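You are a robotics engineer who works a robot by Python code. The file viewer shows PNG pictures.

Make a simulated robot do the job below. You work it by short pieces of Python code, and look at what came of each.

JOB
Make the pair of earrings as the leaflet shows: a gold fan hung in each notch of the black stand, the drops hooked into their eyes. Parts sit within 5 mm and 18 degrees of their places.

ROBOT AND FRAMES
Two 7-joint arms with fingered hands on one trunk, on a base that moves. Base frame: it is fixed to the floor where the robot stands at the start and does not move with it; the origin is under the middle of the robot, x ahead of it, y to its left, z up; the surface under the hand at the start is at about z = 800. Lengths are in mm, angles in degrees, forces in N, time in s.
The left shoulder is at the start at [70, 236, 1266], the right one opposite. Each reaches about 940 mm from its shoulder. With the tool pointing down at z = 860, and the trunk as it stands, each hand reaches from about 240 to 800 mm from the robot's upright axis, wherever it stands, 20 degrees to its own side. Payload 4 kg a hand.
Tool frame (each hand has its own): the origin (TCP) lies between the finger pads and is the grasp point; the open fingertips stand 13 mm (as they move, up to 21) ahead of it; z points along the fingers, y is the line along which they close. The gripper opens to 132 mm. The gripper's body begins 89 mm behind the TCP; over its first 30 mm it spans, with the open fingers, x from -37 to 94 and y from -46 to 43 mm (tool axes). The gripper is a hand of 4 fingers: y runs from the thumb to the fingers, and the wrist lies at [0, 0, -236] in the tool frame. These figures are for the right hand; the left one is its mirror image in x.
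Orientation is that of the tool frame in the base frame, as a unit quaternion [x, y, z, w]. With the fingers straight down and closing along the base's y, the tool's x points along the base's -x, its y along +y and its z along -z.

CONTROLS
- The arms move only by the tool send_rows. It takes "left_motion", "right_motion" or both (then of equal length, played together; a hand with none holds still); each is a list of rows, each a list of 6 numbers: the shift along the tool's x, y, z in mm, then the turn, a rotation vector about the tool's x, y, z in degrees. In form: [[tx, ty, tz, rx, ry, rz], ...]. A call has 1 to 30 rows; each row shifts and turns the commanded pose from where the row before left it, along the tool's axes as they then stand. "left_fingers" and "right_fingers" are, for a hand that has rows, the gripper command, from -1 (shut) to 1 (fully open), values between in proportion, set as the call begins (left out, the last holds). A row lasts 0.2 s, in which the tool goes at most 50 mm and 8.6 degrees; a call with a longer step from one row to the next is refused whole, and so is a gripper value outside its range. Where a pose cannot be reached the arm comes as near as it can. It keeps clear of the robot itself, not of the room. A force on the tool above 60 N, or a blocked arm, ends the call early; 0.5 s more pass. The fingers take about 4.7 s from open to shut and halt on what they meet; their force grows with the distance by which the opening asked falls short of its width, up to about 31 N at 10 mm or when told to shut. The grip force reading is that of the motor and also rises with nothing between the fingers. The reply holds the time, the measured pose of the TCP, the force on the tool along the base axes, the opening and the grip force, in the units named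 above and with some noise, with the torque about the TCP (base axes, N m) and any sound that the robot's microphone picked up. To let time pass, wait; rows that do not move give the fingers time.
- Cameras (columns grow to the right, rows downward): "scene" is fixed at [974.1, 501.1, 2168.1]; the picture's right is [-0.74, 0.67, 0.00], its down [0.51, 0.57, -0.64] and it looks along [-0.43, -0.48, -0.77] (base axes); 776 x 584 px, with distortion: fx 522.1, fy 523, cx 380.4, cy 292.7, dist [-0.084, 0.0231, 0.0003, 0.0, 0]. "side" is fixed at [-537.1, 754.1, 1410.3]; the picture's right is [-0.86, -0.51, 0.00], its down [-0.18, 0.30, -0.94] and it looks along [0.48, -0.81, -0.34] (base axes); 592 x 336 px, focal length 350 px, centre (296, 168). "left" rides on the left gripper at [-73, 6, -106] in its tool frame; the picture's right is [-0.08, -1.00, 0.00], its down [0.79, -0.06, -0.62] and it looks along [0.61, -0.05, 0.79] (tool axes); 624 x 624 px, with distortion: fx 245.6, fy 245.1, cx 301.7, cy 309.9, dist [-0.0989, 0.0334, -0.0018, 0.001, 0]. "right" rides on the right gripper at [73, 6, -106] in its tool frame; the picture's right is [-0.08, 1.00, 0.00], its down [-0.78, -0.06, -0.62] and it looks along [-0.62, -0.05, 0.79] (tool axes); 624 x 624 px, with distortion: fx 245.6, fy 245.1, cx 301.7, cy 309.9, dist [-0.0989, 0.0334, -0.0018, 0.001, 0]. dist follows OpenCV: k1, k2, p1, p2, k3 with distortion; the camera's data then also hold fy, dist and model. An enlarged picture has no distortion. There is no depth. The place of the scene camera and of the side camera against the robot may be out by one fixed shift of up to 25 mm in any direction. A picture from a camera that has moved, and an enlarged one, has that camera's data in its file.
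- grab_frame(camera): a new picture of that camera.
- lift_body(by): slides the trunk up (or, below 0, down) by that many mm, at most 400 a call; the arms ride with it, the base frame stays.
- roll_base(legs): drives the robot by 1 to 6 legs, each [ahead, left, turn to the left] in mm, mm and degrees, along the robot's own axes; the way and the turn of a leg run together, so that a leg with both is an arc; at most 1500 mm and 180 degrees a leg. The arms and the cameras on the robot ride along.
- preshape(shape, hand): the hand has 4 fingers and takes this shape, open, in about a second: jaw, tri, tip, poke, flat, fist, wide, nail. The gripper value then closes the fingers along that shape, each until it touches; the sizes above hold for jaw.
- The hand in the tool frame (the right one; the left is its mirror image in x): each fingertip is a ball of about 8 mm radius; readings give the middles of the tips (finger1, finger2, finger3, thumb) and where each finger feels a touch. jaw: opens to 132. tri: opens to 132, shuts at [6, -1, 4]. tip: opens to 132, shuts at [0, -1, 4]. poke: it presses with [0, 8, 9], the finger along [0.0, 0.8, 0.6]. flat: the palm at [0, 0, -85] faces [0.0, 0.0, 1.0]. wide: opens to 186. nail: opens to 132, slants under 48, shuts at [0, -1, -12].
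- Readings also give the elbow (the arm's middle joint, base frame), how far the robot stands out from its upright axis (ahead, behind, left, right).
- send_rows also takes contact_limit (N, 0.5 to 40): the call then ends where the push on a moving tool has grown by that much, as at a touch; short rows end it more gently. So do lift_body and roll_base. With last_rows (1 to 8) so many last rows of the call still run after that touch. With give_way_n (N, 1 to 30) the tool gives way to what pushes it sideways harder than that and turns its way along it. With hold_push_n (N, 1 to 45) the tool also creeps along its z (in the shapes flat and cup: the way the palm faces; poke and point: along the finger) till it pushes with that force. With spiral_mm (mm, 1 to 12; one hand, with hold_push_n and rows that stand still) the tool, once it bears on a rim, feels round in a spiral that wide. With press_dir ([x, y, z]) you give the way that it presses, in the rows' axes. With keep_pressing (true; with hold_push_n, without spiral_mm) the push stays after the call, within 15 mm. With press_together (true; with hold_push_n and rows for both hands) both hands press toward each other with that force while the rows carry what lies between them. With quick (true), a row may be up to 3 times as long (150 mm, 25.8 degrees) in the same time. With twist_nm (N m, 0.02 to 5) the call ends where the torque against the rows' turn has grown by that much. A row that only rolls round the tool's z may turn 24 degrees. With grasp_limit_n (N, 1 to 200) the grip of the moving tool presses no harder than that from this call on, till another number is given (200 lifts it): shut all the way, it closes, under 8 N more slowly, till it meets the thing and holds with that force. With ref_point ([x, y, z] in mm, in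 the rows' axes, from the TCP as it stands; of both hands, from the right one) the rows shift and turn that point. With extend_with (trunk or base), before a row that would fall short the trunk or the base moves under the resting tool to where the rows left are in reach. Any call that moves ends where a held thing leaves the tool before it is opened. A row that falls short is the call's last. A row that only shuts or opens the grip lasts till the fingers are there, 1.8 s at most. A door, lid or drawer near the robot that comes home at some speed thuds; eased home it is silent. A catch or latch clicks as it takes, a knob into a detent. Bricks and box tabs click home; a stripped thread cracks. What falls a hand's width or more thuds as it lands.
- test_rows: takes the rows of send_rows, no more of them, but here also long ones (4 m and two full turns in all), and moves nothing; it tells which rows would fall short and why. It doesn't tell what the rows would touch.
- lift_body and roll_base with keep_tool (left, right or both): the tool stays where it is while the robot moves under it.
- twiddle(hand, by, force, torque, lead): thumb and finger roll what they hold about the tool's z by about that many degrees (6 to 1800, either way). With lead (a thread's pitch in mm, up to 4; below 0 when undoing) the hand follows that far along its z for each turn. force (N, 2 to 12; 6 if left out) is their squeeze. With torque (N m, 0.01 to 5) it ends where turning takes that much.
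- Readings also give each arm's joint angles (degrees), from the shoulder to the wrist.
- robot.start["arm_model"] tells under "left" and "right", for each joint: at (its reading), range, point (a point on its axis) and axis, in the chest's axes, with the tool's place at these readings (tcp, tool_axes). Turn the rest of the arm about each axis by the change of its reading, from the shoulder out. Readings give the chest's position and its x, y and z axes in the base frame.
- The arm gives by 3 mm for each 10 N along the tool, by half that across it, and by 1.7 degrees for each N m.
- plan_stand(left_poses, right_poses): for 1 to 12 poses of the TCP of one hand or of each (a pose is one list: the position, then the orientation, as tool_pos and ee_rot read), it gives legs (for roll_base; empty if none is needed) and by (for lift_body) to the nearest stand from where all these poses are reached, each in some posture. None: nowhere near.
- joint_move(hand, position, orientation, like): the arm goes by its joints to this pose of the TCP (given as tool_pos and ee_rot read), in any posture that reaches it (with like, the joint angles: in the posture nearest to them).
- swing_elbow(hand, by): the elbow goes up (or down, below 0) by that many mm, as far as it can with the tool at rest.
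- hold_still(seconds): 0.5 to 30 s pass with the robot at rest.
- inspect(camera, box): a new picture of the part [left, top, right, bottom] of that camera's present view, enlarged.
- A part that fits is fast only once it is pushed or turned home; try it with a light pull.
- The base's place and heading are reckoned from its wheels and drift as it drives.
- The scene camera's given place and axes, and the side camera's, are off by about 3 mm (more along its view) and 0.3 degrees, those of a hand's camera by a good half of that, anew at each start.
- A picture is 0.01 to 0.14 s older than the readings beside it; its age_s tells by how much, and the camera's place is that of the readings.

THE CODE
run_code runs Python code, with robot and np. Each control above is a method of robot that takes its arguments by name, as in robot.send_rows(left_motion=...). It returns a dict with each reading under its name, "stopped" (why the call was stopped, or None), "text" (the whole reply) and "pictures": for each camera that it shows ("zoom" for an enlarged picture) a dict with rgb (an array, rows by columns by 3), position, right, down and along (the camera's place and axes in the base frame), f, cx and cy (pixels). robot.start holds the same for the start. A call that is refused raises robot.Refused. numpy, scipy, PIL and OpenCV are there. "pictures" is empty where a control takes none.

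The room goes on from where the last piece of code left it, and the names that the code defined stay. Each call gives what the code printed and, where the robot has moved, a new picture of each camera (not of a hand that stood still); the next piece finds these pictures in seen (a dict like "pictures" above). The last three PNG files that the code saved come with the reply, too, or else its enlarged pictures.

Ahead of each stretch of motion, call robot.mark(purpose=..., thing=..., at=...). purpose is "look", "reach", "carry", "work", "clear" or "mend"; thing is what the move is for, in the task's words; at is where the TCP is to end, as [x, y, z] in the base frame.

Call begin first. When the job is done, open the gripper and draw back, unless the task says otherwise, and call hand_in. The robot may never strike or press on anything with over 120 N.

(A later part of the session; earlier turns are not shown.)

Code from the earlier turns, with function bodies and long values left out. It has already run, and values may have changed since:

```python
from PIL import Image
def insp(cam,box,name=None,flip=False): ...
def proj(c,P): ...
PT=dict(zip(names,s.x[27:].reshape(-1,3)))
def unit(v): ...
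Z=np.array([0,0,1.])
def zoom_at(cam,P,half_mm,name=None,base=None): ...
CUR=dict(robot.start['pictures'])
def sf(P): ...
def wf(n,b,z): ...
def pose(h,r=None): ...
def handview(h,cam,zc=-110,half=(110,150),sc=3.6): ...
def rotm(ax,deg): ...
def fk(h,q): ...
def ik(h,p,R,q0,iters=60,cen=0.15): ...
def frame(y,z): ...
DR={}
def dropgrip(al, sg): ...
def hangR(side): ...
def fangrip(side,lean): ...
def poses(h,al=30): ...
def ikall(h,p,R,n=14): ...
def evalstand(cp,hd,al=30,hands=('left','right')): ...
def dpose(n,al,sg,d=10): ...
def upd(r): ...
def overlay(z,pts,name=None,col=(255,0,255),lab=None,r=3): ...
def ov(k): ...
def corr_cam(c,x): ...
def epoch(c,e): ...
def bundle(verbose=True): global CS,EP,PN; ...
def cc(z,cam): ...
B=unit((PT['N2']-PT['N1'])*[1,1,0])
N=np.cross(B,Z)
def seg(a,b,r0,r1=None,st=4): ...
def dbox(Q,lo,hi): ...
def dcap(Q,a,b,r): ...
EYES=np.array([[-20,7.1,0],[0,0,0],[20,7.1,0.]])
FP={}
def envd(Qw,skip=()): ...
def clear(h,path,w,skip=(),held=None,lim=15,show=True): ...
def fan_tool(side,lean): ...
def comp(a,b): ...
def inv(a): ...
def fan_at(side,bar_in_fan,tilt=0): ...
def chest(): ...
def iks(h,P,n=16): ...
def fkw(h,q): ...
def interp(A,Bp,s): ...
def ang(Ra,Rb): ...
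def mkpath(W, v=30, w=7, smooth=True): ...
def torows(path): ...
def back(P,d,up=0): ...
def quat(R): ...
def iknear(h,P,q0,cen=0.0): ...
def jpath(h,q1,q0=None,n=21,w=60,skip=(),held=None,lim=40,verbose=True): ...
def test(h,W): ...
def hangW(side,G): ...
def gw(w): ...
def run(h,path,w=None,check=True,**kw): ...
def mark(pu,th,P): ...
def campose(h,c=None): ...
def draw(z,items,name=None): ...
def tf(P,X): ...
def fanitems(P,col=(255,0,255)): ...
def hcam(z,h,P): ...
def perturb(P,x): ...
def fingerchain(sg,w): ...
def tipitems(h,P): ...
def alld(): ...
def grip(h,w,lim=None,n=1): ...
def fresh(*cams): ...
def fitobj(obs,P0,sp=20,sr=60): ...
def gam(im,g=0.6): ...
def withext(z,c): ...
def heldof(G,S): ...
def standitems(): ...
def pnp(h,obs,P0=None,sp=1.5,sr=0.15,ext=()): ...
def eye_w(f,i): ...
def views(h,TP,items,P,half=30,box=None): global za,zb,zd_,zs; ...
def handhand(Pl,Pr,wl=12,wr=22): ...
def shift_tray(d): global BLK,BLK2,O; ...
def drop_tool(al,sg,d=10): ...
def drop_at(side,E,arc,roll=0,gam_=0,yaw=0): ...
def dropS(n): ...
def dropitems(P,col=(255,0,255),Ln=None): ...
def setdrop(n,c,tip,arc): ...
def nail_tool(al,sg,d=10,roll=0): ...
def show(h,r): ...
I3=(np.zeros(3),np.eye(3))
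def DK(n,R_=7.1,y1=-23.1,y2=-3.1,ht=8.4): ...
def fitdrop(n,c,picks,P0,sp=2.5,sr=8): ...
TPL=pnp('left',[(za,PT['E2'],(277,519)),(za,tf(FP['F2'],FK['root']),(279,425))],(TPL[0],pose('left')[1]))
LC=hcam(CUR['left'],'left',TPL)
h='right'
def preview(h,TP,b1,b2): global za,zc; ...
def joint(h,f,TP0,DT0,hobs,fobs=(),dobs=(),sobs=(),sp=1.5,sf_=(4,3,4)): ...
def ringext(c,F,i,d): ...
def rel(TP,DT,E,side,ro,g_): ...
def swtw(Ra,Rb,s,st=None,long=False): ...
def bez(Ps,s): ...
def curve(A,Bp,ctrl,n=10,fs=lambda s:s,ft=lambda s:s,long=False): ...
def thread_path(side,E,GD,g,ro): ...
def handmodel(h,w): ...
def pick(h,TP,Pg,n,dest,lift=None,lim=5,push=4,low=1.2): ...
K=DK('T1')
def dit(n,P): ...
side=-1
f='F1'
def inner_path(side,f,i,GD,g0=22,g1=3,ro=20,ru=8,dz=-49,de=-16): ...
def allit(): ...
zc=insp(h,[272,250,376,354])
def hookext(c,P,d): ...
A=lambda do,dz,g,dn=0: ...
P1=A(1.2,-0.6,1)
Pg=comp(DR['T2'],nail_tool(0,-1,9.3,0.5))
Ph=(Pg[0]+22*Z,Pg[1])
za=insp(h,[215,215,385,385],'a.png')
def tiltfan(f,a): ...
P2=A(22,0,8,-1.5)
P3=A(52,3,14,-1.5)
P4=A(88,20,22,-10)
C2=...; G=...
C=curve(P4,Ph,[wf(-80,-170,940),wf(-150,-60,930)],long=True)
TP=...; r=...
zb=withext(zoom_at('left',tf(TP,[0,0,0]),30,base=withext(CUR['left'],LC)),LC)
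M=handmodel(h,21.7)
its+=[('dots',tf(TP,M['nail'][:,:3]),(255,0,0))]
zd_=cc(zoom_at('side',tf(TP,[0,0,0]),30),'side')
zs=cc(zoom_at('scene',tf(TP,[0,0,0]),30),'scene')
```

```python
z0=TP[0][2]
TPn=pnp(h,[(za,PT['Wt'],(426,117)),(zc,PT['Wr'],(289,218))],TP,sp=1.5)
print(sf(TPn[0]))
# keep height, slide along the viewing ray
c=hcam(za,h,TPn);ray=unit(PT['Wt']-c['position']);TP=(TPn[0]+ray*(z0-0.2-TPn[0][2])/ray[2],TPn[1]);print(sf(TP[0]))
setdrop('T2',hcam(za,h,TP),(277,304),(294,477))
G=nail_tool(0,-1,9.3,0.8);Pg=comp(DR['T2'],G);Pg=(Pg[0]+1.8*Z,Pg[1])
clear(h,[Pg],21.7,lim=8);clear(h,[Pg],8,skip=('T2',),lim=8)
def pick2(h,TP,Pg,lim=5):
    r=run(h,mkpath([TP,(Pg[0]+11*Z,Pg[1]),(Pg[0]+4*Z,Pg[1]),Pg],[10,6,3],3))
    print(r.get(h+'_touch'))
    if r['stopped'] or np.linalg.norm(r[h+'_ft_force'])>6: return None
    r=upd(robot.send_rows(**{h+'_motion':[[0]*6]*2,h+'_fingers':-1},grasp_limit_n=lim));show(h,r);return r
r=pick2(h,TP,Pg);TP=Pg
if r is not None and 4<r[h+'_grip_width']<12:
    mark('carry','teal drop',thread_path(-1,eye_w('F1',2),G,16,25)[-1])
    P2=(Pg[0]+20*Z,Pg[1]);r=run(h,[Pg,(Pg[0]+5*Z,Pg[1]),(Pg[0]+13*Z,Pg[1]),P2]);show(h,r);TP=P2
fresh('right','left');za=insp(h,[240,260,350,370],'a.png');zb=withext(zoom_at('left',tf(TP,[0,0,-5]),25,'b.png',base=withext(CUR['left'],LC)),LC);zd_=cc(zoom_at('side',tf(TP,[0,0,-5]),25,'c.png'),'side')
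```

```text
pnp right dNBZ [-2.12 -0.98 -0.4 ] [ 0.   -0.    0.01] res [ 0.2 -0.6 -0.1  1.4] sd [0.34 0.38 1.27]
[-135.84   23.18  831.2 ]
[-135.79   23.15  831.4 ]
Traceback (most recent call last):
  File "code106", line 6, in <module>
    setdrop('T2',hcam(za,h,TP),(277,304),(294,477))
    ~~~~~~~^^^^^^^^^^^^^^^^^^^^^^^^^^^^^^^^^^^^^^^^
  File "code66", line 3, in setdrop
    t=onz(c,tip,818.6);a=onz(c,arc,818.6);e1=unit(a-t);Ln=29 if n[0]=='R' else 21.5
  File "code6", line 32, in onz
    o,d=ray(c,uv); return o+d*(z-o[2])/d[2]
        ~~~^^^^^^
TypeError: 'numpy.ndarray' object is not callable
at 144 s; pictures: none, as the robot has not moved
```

```python
import linecache,ast
def restore(name):
    best=None
    for k in sorted([k for k in linecache.cache if k.startswith('code')],key=lambda s:int(s[4:])):
        src=''.join(linecache.getlines(k))
        try: t=ast.parse(src)
        except Exception: continue
        for nd in t.body:
            if isinstance(nd,ast.FunctionDef) and (name is None or nd.name==name):
                if name is None:
                    if not callable(globals().get(nd.name)): print('shadowed',nd.name,k)
                else: best=(k,nd,src)
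    if best: exec(compile(ast.Module([best[1]],[]),best[0],'exec'),globals());print(ast.get_source_segment(best[2],best[1]))
restore('ray');restore(None)
```

```text
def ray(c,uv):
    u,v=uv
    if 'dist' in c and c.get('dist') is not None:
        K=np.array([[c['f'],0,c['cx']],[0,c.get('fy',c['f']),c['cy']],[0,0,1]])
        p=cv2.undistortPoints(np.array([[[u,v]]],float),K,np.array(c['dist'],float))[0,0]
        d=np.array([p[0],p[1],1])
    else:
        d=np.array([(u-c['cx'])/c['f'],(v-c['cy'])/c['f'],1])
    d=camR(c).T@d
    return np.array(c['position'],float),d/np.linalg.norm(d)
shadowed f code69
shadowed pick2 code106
at 144 s; pictures: none, as the robot has not moved
```

```python
setdrop('T2',hcam(za,h,TP),(277,304),(294,477))
G=nail_tool(0,-1,9.3,0.8);Pg=comp(DR['T2'],G);Pg=(Pg[0]+1.8*Z,Pg[1])
c1_=clear(h,[Pg],21.7,lim=8);clear(h,[Pg],8,skip=('T2',),lim=8)
assert min(v[0] for v in c1_.values())>0.2
def pick2(h,TP,Pg,lim=5):
    r=run(h,mkpath([TP,(Pg[0]+11*Z,Pg[1]),(Pg[0]+4*Z,Pg[1]),Pg],[10,6,3],3))
    print(r.get(h+'_touch'))
    if r['stopped'] or np.linalg.norm(r[h+'_ft_force'])>6: return None
    r=upd(robot.send_rows(**{h+'_motion':[[0]*6]*2,h+'_fingers':-1},grasp_limit_n=lim));show(h,r);return r
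r=pick2(h,TP,Pg);TP=Pg
if r is not None and 4<r[h+'_grip_width']<12:
    mark('carry','teal drop',thread_path(-1,eye_w('F1',2),G,16,25)[-1])
    P2=(Pg[0]+20*Z,Pg[1]);r=run(h,[Pg,(Pg[0]+5*Z,Pg[1]),(Pg[0]+13*Z,Pg[1]),P2]);show(h,r);TP=P2
fresh('right','left');za=insp(h,[240,260,350,370],'a.png');zb=withext(zoom_at('left',tf(TP,[0,0,-5]),25,'b.png',base=withext(CUR['left'],LC)),LC);zd_=cc(zoom_at('side',tf(TP,[0,0,-5]),25,'c.png'),'side')
```

```text
T2 moved [-1.18 -0.63  0.  ] turn -0.2 len 9.248785701413283
  clear: finger-rim 1.0@0, nail-floor 1.9@0, thumb-floor 2.9@0, finger-floor 3.0@0, finger-T2 4.1@0, thumb-T2 4.2@0, nail-T2 6.8@0
  clear: nail-floor 2.0@0, finger-rim 2.6@0, finger-floor 2.9@0, thumb-floor 3.0@0, spare-table 6.5@0
right t 145.8 at [-134.04   22.23  810.8 ] err [ 0.94 -1.26 -0.6 ] 0.16 deg w 21.7 gf 0.2 F [0.8, -0.4, 0.7] q [73.2, 9.1, -115.8, 87.9, -61.5, -15.2, -50.4]
None
147.5 [-133.6    22.14  811.3 ] w 6.6 gf 5.4 F [0.4, 0.5, 0.2] [0.06, -0.07, 0.49] 
  tips [[22.9, 89.7, -2.1], [0.1, 10.0, -10.9], [-22.6, 90.6, -3.8], [-0.8, -14.2, -13.1]] touch [None, [0.0, 3.6, -5.9], None, [0.5, -7.5, -7.2]] 
   []
right t 148.6 at [-132.68   22.18  830.7 ] err [ 2.3 -1.3 -0.7] 0.16 deg w 6.1 gf 4.8 F [-0.1, -0.3, 0.5] q [75.0, 10.0, -114.6, 90.6, -63.5, -14.6, -48.7]
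148.6 [-132.68   22.18  830.7 ] w 6.1 gf 4.8 F [-0.1, -0.3, 0.5] None 
  tips [[23.0, 82.9, 1.4], [0.1, 10.0, -10.9], [-23.1, 89.6, -2.1], [-0.8, -14.2, -13.1]] touch [None, [0.2, 4.0, -6.5], None, [-0.5, -6.5, -7.8]] 
   []
at 149 s; pictures: scene, right, side, a.png, b.png, c.png
```

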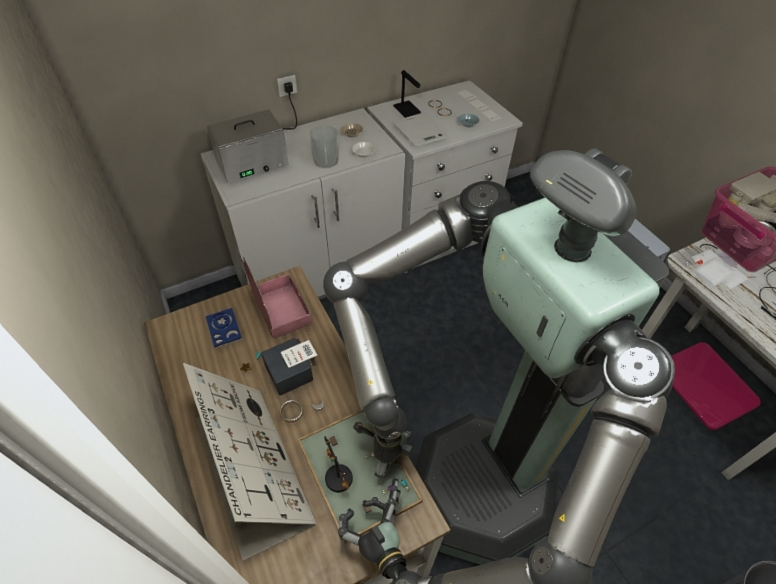

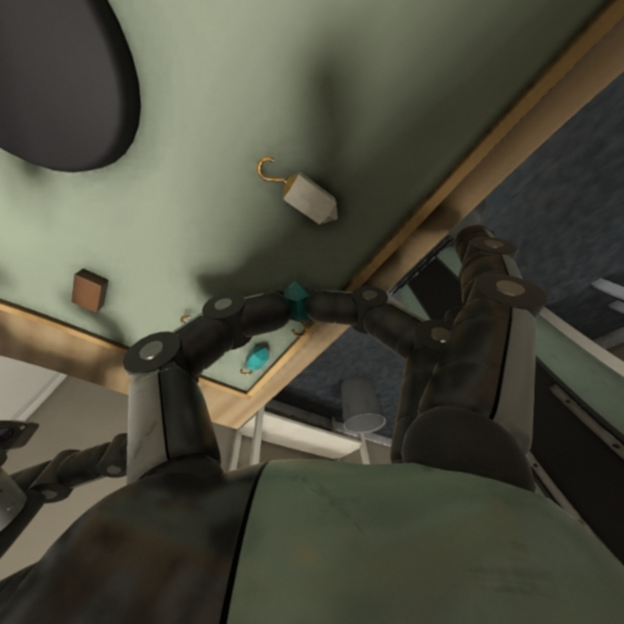

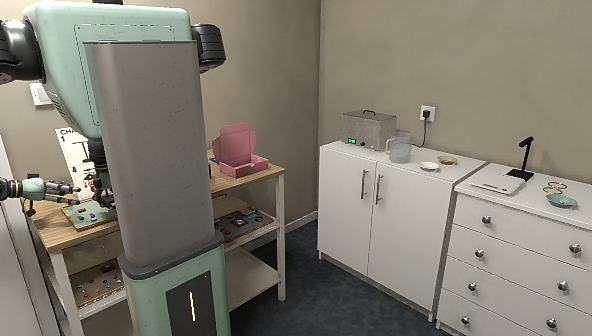

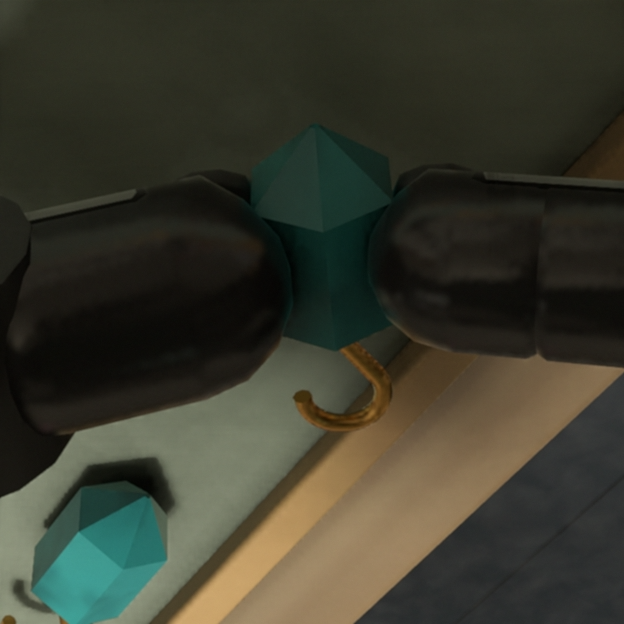

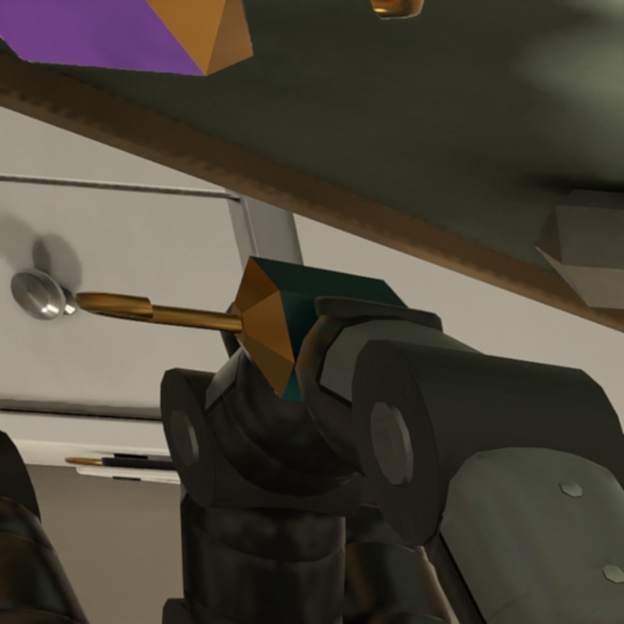

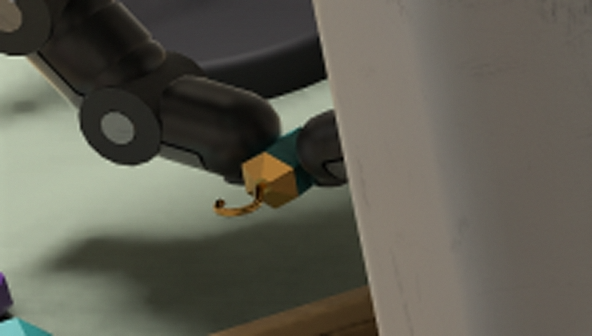

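```python
picks={'tip':(317,123),'lt':(324,231),'l+':(254,207),'l-':(391,204),'ut':(333,350),'ht':(302,398),'l+b':(251,166),'l-b':(388,159)}
D0=inv(G);D0=(D0[0]+[0,0,2],D0[1])
DT=fitdrop('T2',hcam(za,h,I3),picks,D0,sp=1.0);print(DT);GD=inv(DT);HELD=heldof(GD,dropS('T2'))
T2_lying=DR.pop('T2')
E=eye_w('F1',2)
for g_ in(12,14,16):
    Pp=comp(drop_at(-1,E,(-10,-3),20,g_),GD);Pa=comp(drop_at(-1,E-25*B-6*Z,(-16,-3),16,g_+4),GD)
    C2=curve(TP,Pa,[wf(-135,0,890),wf(-80,-125,900)],n=8)
    clear(h,mkpath(C2+[Pp]+thread_path(-1,E,GD,g_,20),4,2),6,held=HELD,lim=20)
    print(test(h,C2+[Pp]+thread_path(-1,E,GD,g_,20)),[round(handhand(TPL,P)) for P in C2])
```

```text
drop [ 0.15 -1.08 -1.17  0.83 -2.32  0.63] res [-1.  0. -1. -1. -3.  5.  2. -2.  1. -3. -2. -1.  3.  4.  1.  1.] sd [0.63 0.19 0.81 1.21 0.92 0.62]
(array([-9.15, -2.01, -8.19]), array([[ 0.01, -1.  ,  0.04],
       [-1.  , -0.01,  0.03],
       [-0.03, -0.04, -1.  ]]))
  clear: held-F1 1.0@62, thumb-F1 4.1@60, nail-F1 8.0@61, held-R1 11.5@72, nail-R1 11.6@61, finger-F1 11.7@63, cam-bangle 13.5@71, thumb-R1 14.3@61, finger-R1 14.7@63
every row is in reach [27, 58, 85, 114, 144, 173, 192, 201, 196]
  clear: held-F1 1.0@62, thumb-F1 4.1@60, nail-F1 8.0@61, finger-F1 11.7@63, nail-R1 12.1@61, held-R1 12.4@72, thumb-R1 14.8@61, finger-R1 15.5@63, cam-bangle 17.0@71
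every row is in reach [27, 58, 84, 114, 144, 173, 191, 201, 197]
  clear: held-F1 1.0@62, thumb-F1 4.2@60, nail-F1 8.0@61, finger-F1 11.7@63, nail-R1 12.6@61, held-R1 13.1@62, thumb-R1 15.3@61, finger-R1 16.4@63
every row is in reach [27, 58, 84, 114, 144, 173, 191, 201, 197]
at 149 s; pictures: scene, side
```

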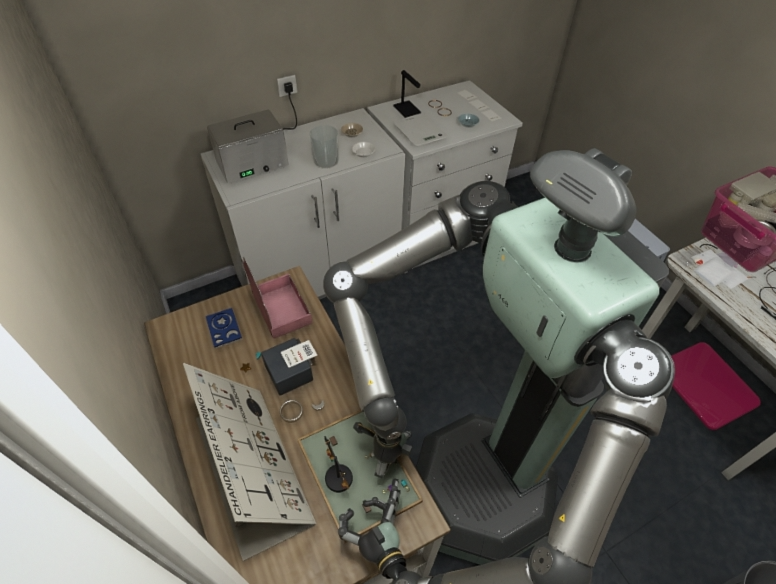

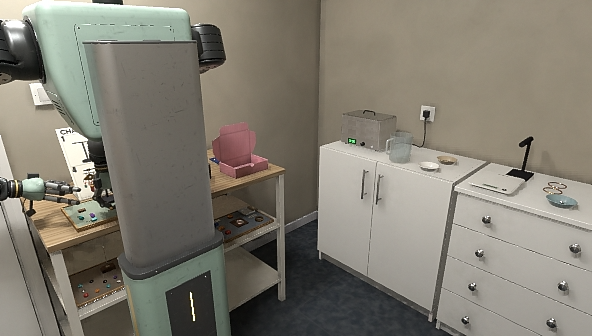

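```python
g_=14
Pp=comp(drop_at(-1,E-3*B-2*Z,(-11,-3),20,g_),GD);Pa=comp(drop_at(-1,E-25*B-6*Z,(-16,-3),16,g_+4),GD)
C2=curve(TP,Pa,[wf(-135,0,890),wf(-80,-125,900)],n=8)
pth=mkpath(C2+[Pp],[20]*8+[7],6);print(len(pth))
r=run(h,pth);show(h,r);TP=Pp
fresh('left')
its=allit()+dit('T2',comp(TP,DT))
views(h,TP,its,E-6*Z-4*N,25,[235,270,395,430])
```

```text
18
right t 153.2 at [ -4.58 -65.97 891.5 ] err [ 1.84  1.35 -0.34] 0.35 deg w 6.1 gf 5.5 F [0.4, -0.1, 0.0] q [54.2, 38.5, -96.8, 59.1, -15.2, 58.2, -73.9]
153.2 [ -4.58 -65.97 891.5 ] w 6.1 gf 5.5 F [0.4, -0.1, 0.0] None 
  tips [[23.0, 82.9, 1.4], [0.1, 10.0, -10.9], [-23.2, 83.0, 2.1], [-0.8, -14.2, -13.1]] touch [None, [0.5, 3.4, -5.8], None, [0.4, -7.3, -6.9]] 
   []
at 153 s; pictures: scene, right, side, a.png, b.png, c.png
```

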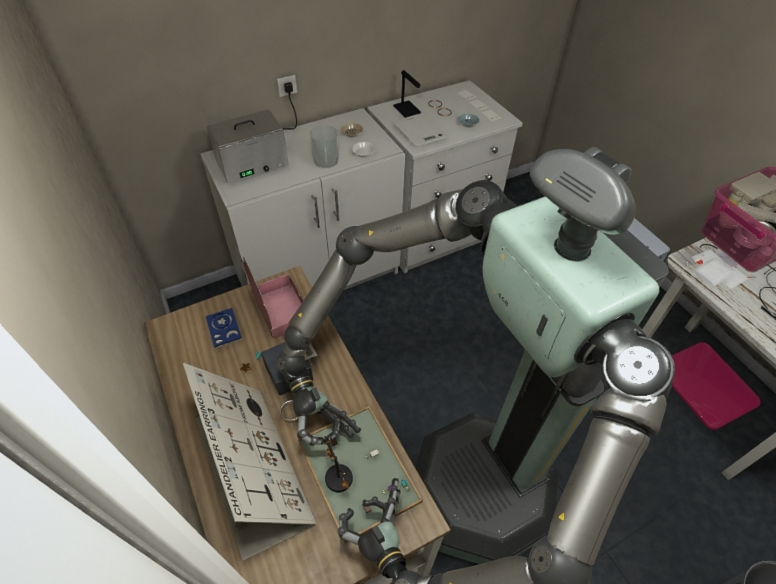

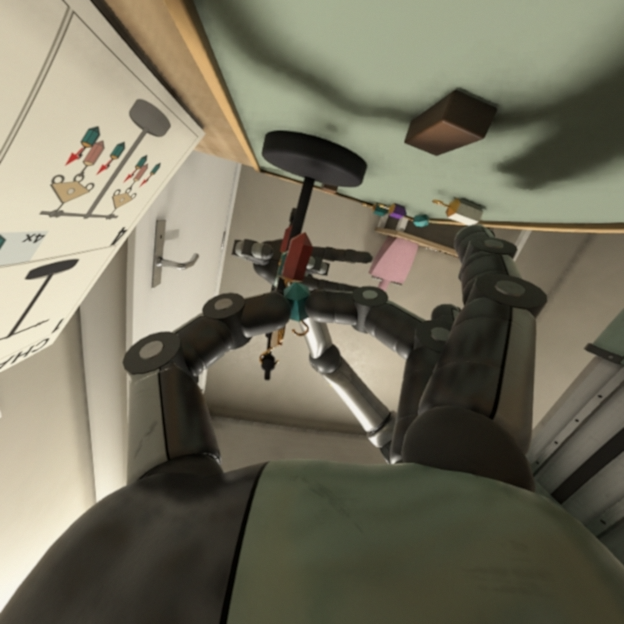

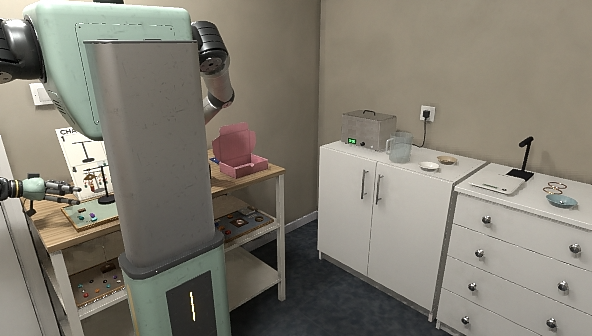

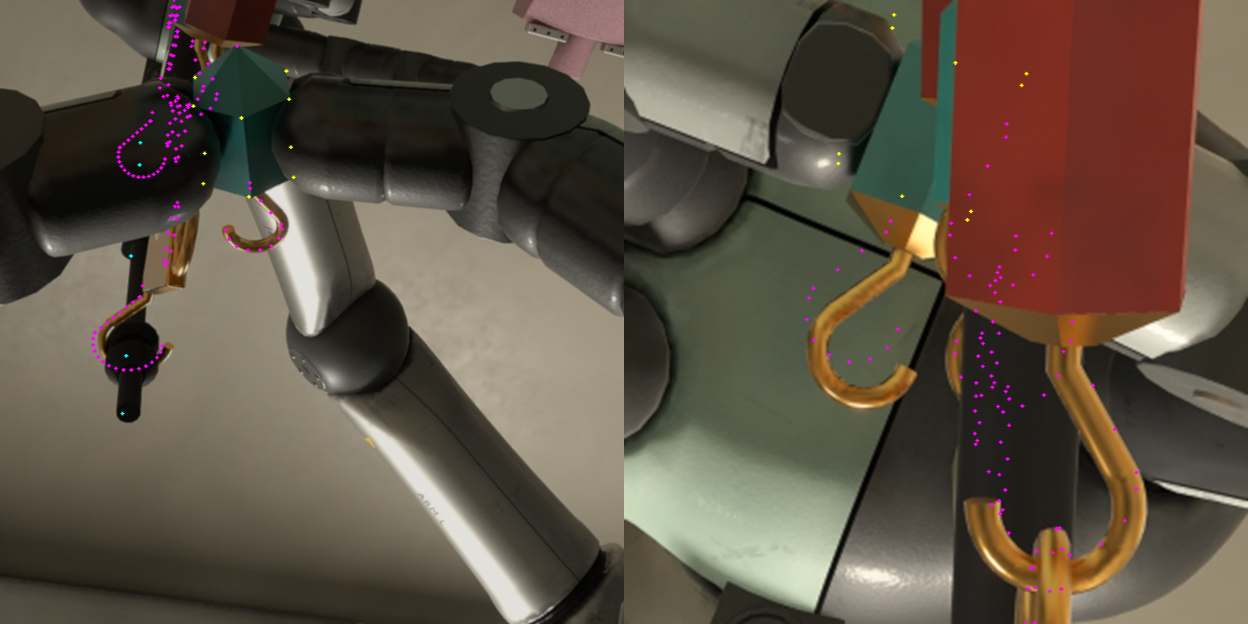

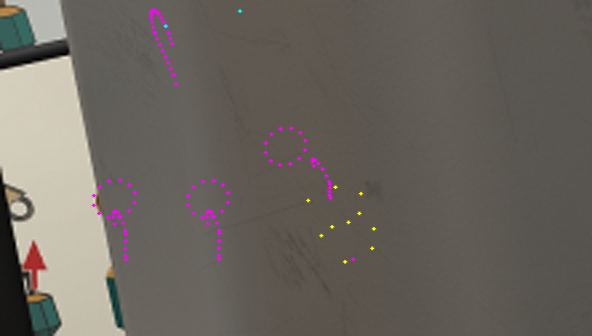

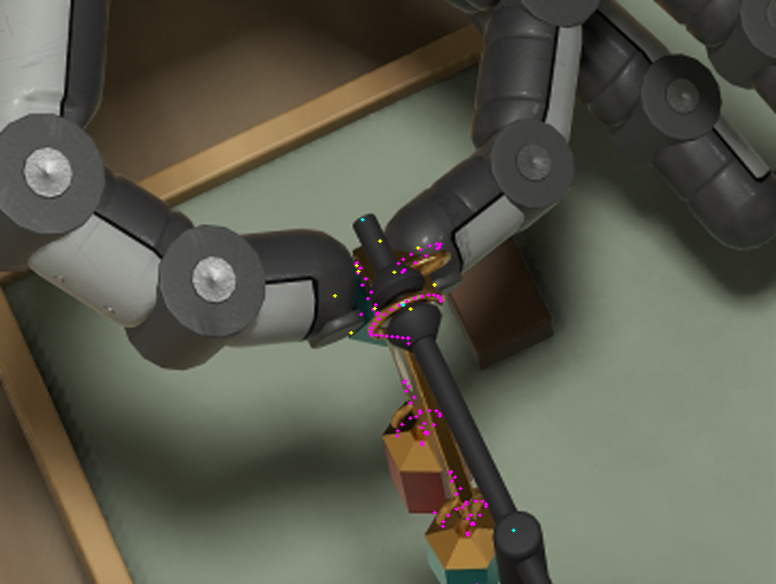

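```python
zc=insp(h,[238,280,342,384]);Image.fromarray(gam(zc['rgb'],0.7)).resize((1248,1248),Image.BICUBIC).save('a.png')
ze=insp(h,[245,210,349,314]);Image.fromarray(gam(draw(hcam(ze,h,TP),its),0.7)).save('b.png')
Image.fromarray(gam(zs['rgb'][200:584,290:540],0.7)).resize((750,1152),Image.BICUBIC).save('c.png')
```

```text
at 153 s; pictures: a.png, b.png, c.png
```

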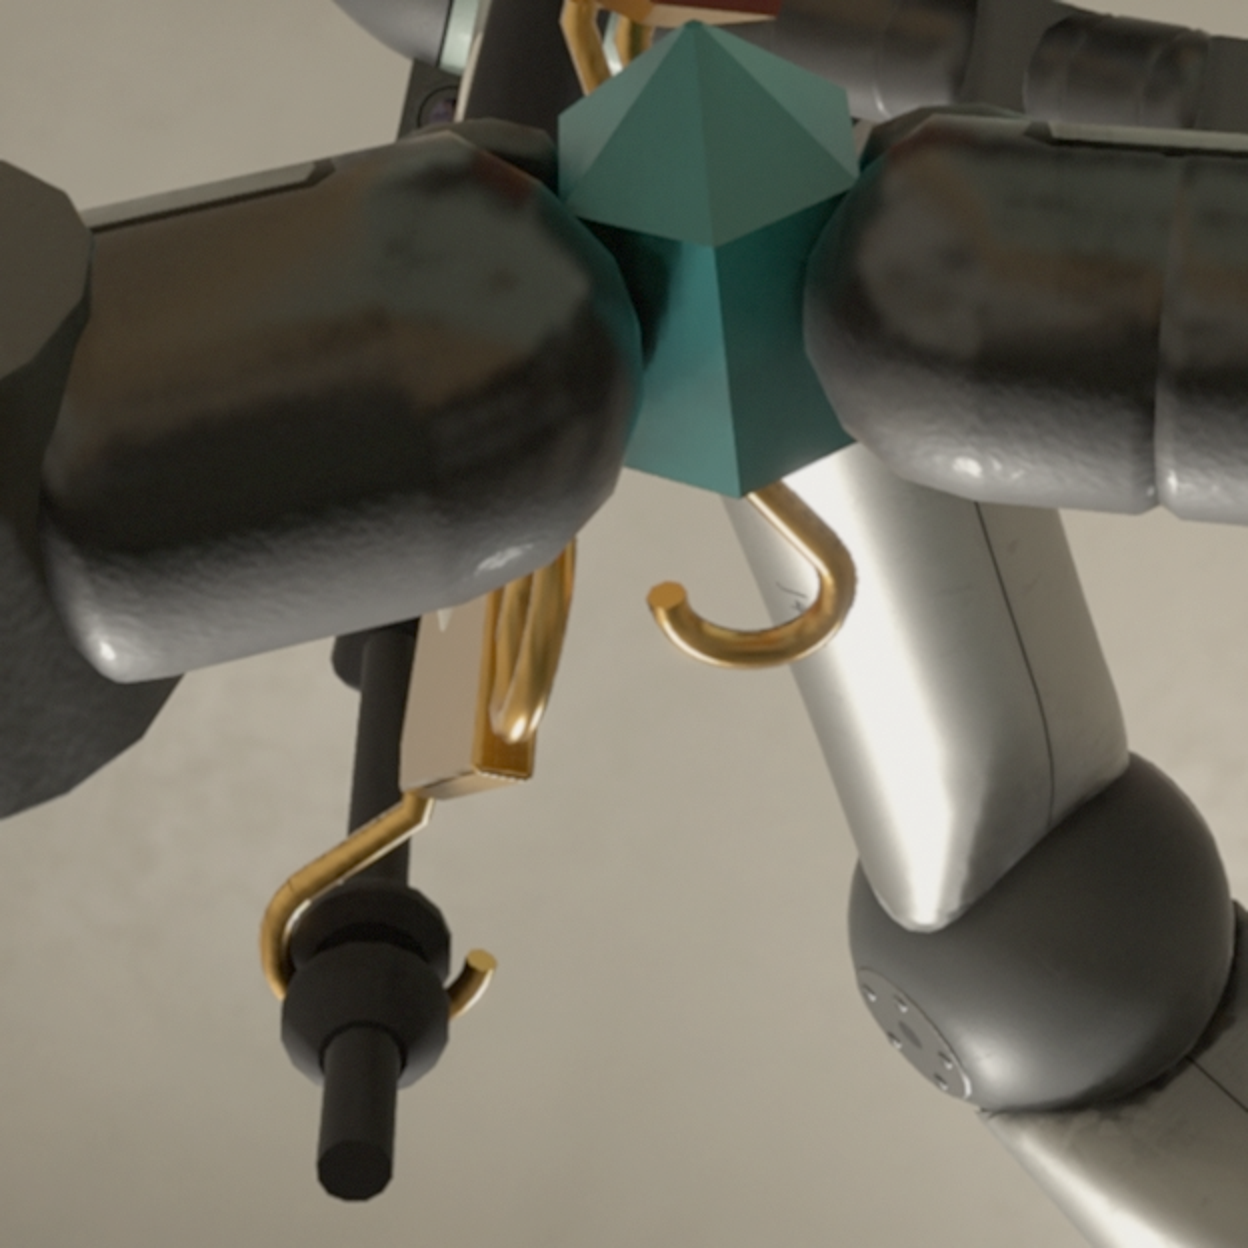

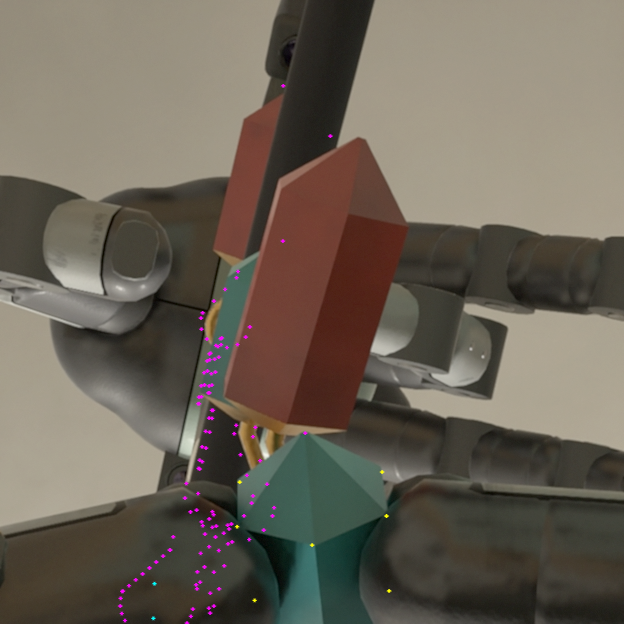

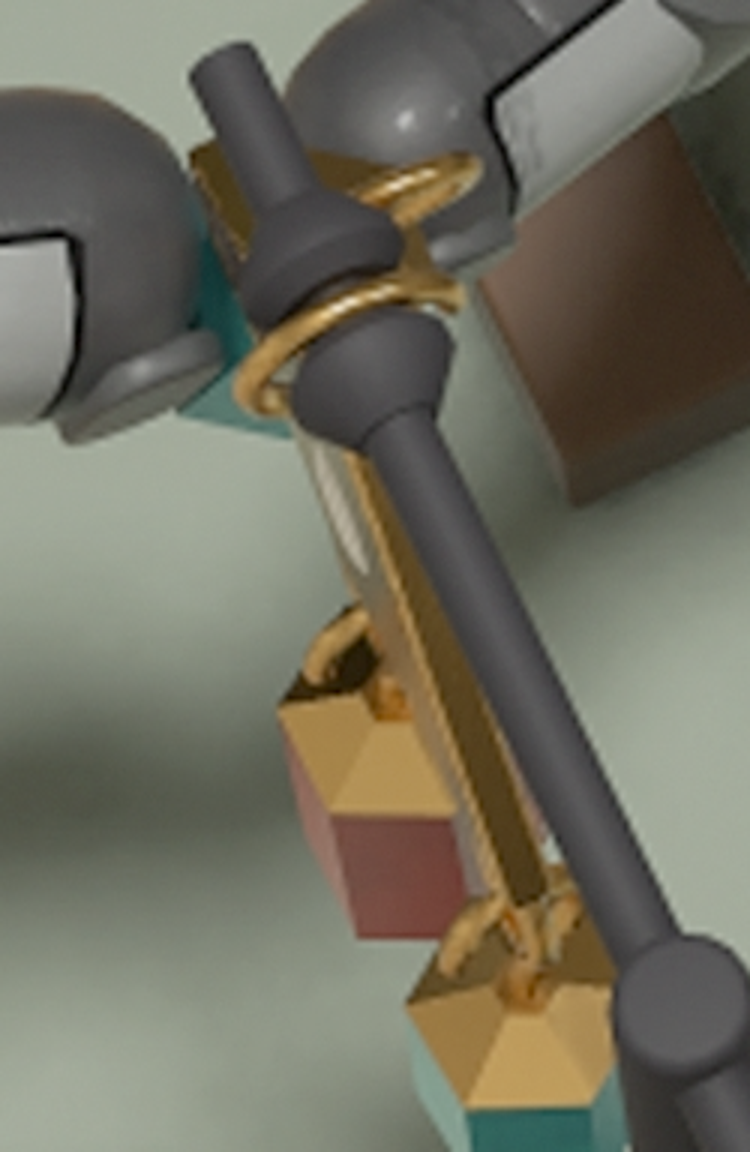

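```python
picks={k:np.array(v)/2 for k,v in {'tip':(696,19),'lt':(714,247),'l+':(558,203),'l-':(858,177),'ut':(739,498),'ht':(666,596),'l+b':(559,117),'l-b':(846,86)}.items()}
DT2=fitdrop('T2',hcam(zc,h,I3),picks,DT,sp=0.7)
c=hcam(zc,h,TP)
hobs=[(zc,'m0',(251,387.5)),(zc,'tip',(240.5,481)),(zc,'root',(209,397.5)),(zc,ringext(c,FP[f],0,[-.15,1]),(257.5,361))]
fobs=[(zs,[23.7,13.5,-1.2],(354,250.7)),(zs,'m2',(465.7,501))]
PD=comp(TP,DT2)
dobs=[(zb,K['ht'],(287,369),.5),(zb,hookext(zb,PD,[-1,0]),(194,347),.5),(zb,hookext(zb,PD,[0,1]),(238,400),.5),(zs,hookext(zs,PD,[1,-.4]),(446.7,256),.3)]
T2_,F2_,D2_=joint(h,f,TP,DT2,hobs,fobs,dobs=dobs,sobs=[(zc,PT['E1'],(177.5,585))],sp=2.5)
rel(T2_,D2_,tf(F2_,EYES[2]),side,20,14)
its=fanitems(F2_)+standitems()+dit('T2',comp(T2_,D2_))+tipitems(h,T2_)+dropitems(drop_at(-1,tf(F2_,EYES[1]),(0,-7)),Ln=29)+dropitems(drop_at(-1,tf(F2_,EYES[0]),(0,-7)),Ln=21.5)
Image.fromarray(gam(np.hstack([draw(hcam(zc,h,T2_),its),draw(zb,its)]),0.8)).save('a.png');draw(zs,its,'b.png');draw(hcam(ze,h,T2_),its,'c.png');print(D2_,sf(T2_[0]))
```

```text
drop [ 0.43  0.25 -0.23  1.62  0.5  -0.5 ] res [-2. -1. -0. -2.  1.  3.  1.  2.  0. -5. -1. -1.  0.  1.  0.  2.] sd [0.42 0.12 0.53 0.82 0.82 0.43]
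tool [0.85 3.13 2.52] fan [ 0.03 -0.28  0.63] [-0.35  0.42 -1.61  0.58] res [ 0.2  0.8 -0.   1.3  0.4 -3.2  0.  -0.1 -0.3  0.4 -0.2  0.1 -1.3 -0.7 -1.2  0.5 -0.6 -0.3 -1.1  0.2  0.3  0.3]
arc rel eye (N,B,Z) [-9.5   0.15 -3.4 ] planned [-10.    -0.73  -2.91] eye [ -0.56 -67.31 916.69]
(array([-9.09, -1.8 , -7.97]), array([[ 0.  , -1.  ,  0.03],
       [-1.  , -0.  ,  0.06],
       [-0.06, -0.03, -1.  ]])) [ -5.57 -64.18 894.36]
at 153 s; pictures: a.png, b.png, c.png
```

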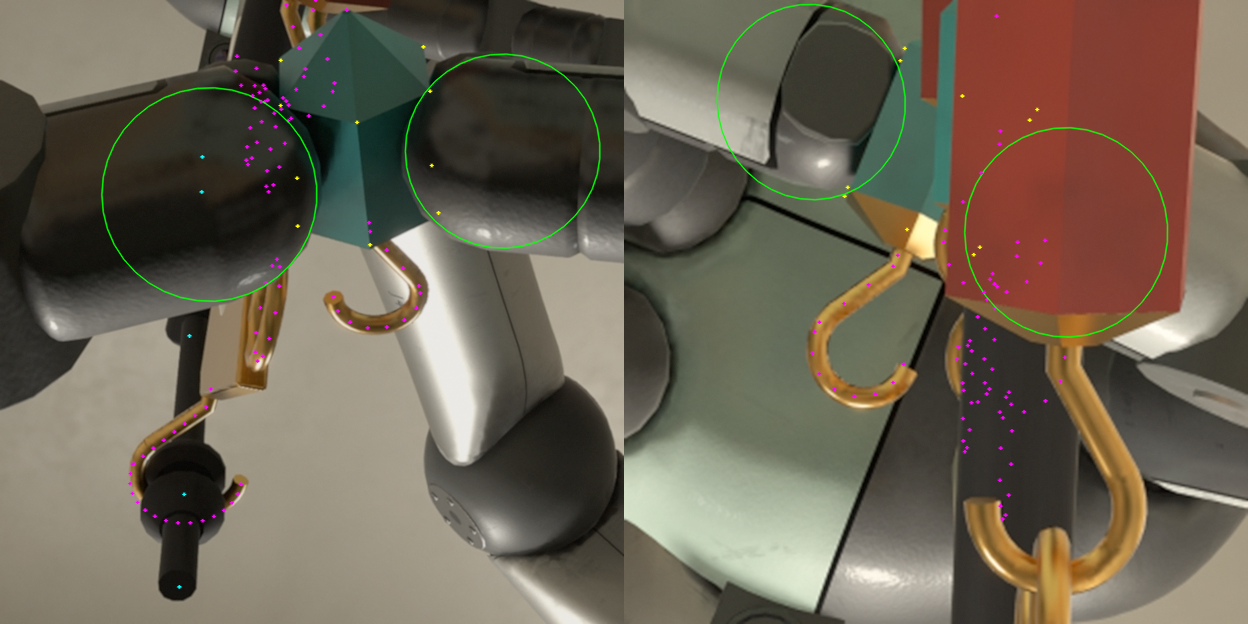

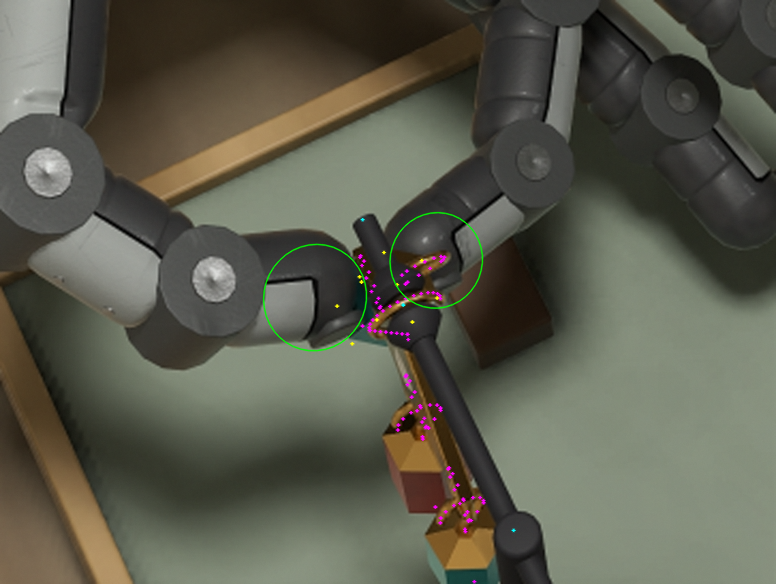

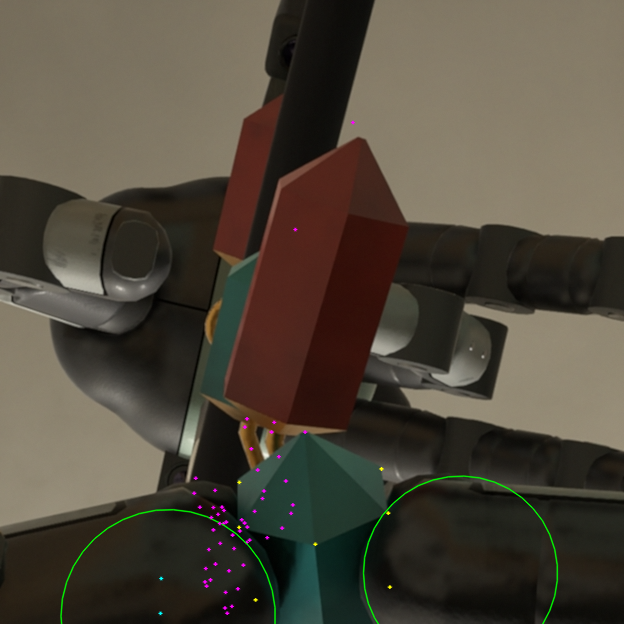

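```python
TP,DT=T2_,D2_;GD=inv(DT);FP[f]=F2_;E=eye_w(f,2)
DR['R1']=drop_at(-1,eye_w('F1',1),(0,-7));DR['T1']=drop_at(-1,eye_w('F1',0),(0,-7))
TH=thread_path(side,E+0.2*B,GD,13,20)
W=[TP,comp(drop_at(side,E+0.2*B,(-8,-2.9),20,13.5),GD)]+TH
r=run(h,mkpath(W,2.0,5.5));show(h,r);TP=W[-1]
fresh('left')
its=allit()+dit('T2',comp(TP,DT))
views(h,TP,its,E-6*Z-4*N,20,[248,280,352,384])
Image.fromarray(gam(za['rgb'],0.7)).save('b.png')
uv=proj(zs,E)[0].astype(int);Image.fromarray(gam(zs['rgb'],0.7)[uv[1]-80:uv[1]+80,uv[0]-80:uv[0]+80]).resize((640,640),Image.BICUBIC).save('c.png')
```

```text
right t 155.5 at [ -3.84 -69.49 889.6 ] err [-1.06 -4.57 -2.94] 0.57 deg w 6.1 gf 4.9 F [0.0, -0.5, -0.8] q [53.7, 34.5, -94.4, 51.0, -23.7, 64.8, -60.3]
155.5 [ -3.84 -69.49 889.6 ] w 6.1 gf 4.9 F [0.0, -0.5, -0.8] None 
  tips [[23.0, 82.9, 1.4], [0.1, 10.0, -10.9], [-23.2, 83.0, 2.1], [-0.8, -14.2, -13.1]] touch [None, [0.9, 3.2, -5.7], None, [0.0, -7.0, -6.8]] 
   []
at 155 s; pictures: scene, right, side, a.png, b.png, c.png
```

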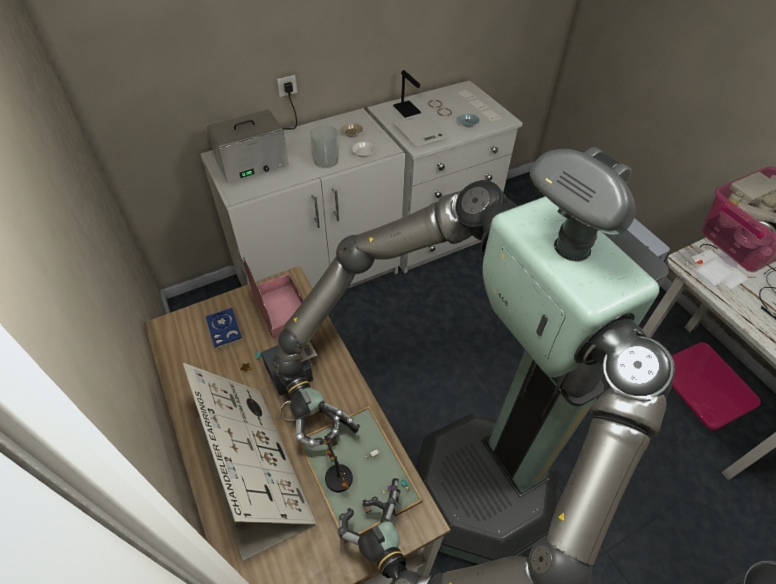

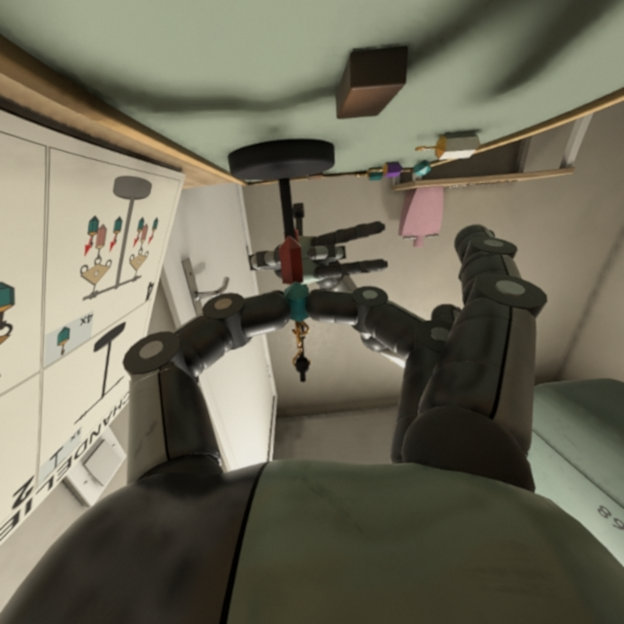

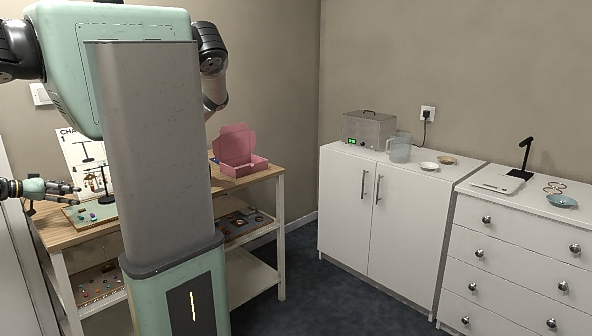

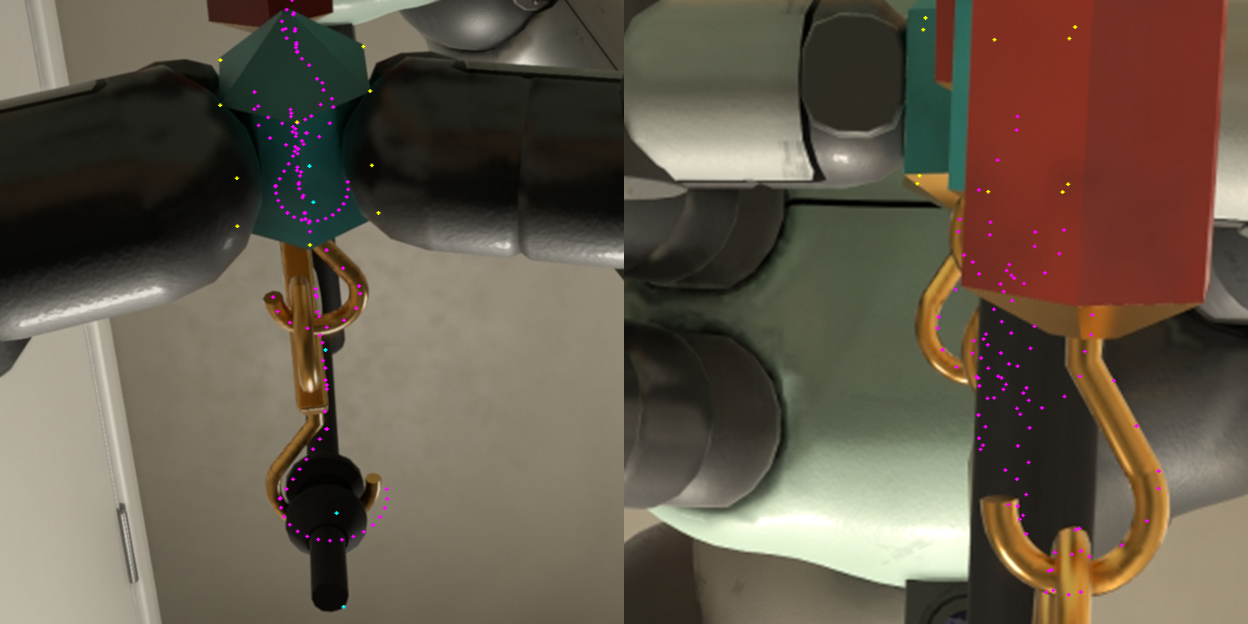

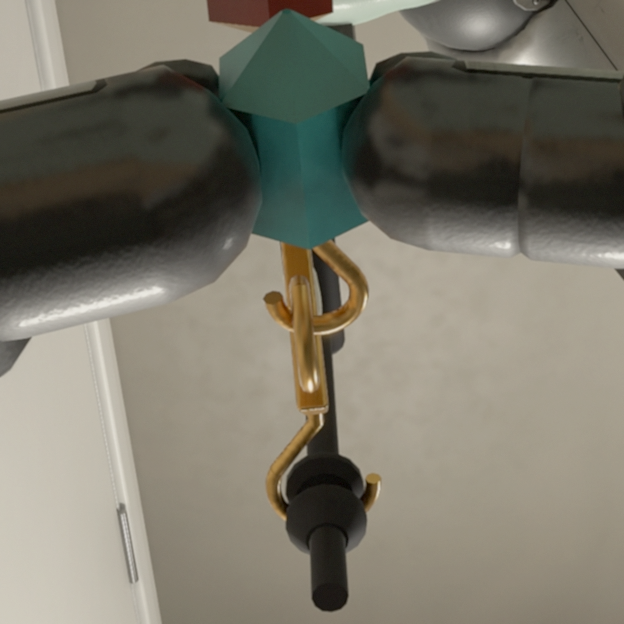

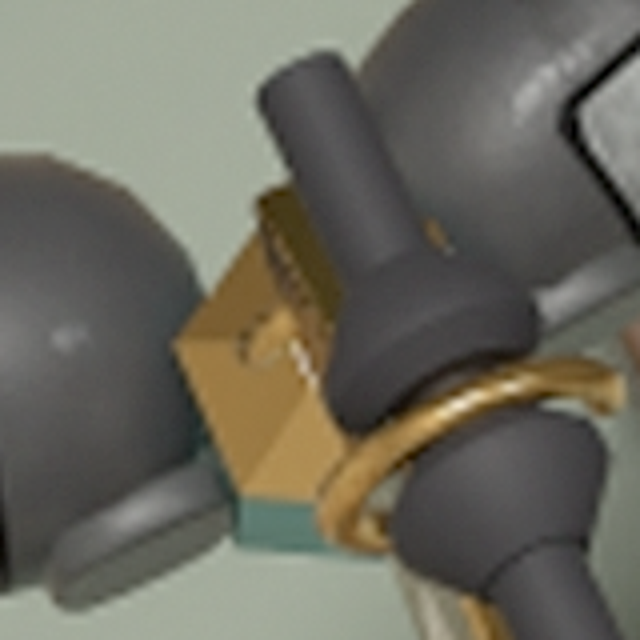

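```python
P1=(TP[0]+0.8*N-2.2*Z+1.5*B,TP[1]);P2=(P1[0]-28*B+5*Z,TP[1]);P3=(wf(-45,-150,922),rotm(N,-4)@TP[1])
W=[P1]+curve(P2,P3,[P2[0]-35*B+8*Z],n=4)
clear(h,mkpath(W,5),26,lim=20);print(test(h,[TP]+W))
r=run(h,[TP,interp(TP,P1,.5),P1]);show(h,r)
mark('clear','teal drop',P3)
r=grip(h,26,n=4);TP=P1
fresh('right');za=insp(h,[215,215,385,385],'a.png');zs=zoom_at('scene',E,30,'b.png')
```

```text
clear: cam-box 5.5@23, cam-bangle 13.0@2, nail-R1 15.6@0, thumb-R1 18.3@0, nail-F1 19.5@0, thumb-F1 19.7@0, finger-F1 19.8@0
every row is in reach
right t 156.1 at [ -2.39 -66.41 888.8 ] err [-0.41 -2.99 -1.54] 0.41 deg w 6.9 gf 5.4 F [0.6, -0.1, 0.1] q [53.7, 33.9, -94.6, 50.1, -23.6, 65.1, -60.4]
156.1 [ -2.39 -66.41 888.8 ] w 6.9 gf 5.4 F [0.6, -0.1, 0.1] None 
  tips [[23.0, 82.9, 1.4], [0.1, 10.0, -10.9], [-23.2, 83.0, 2.1], [-0.8, -14.2, -13.1]] touch [None, [0.1, 4.8, -5.7], None, [0.7, -7.1, -7.5]] 
   []
time: 158.3
right_tool_pos: [694.9, -0.4, 888.5]
right_ee_rot: [-0.494, 0.62, 0.39, 0.469]
right_ft_force: [0.3, -0.6, 0.0]
right_mean force: [-0.17, -0.03, 0.02]
right_torque: [0.04, 0.04, -0.03]
right_grip_width: 26.2
right_gripper_force: 0.1
right_shape: nail
right_fingertips: [[23.0, 99.9, -9.6], [0.3, 21.4, -10.8], [-23.4, 102.6, -12.6], [0.1, -22.8, -12.5]]
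right_joint angles: [53.7, 33.8, -94.6, 50.0, -23.5, 65.1, -60.3]
right_elbow: [390.1, -226.2, 1192.3]
right joints allow a turn about the tool's z of: [270.0, -190.0]
at 158 s; pictures: scene, right, side, a.png, b.png
```

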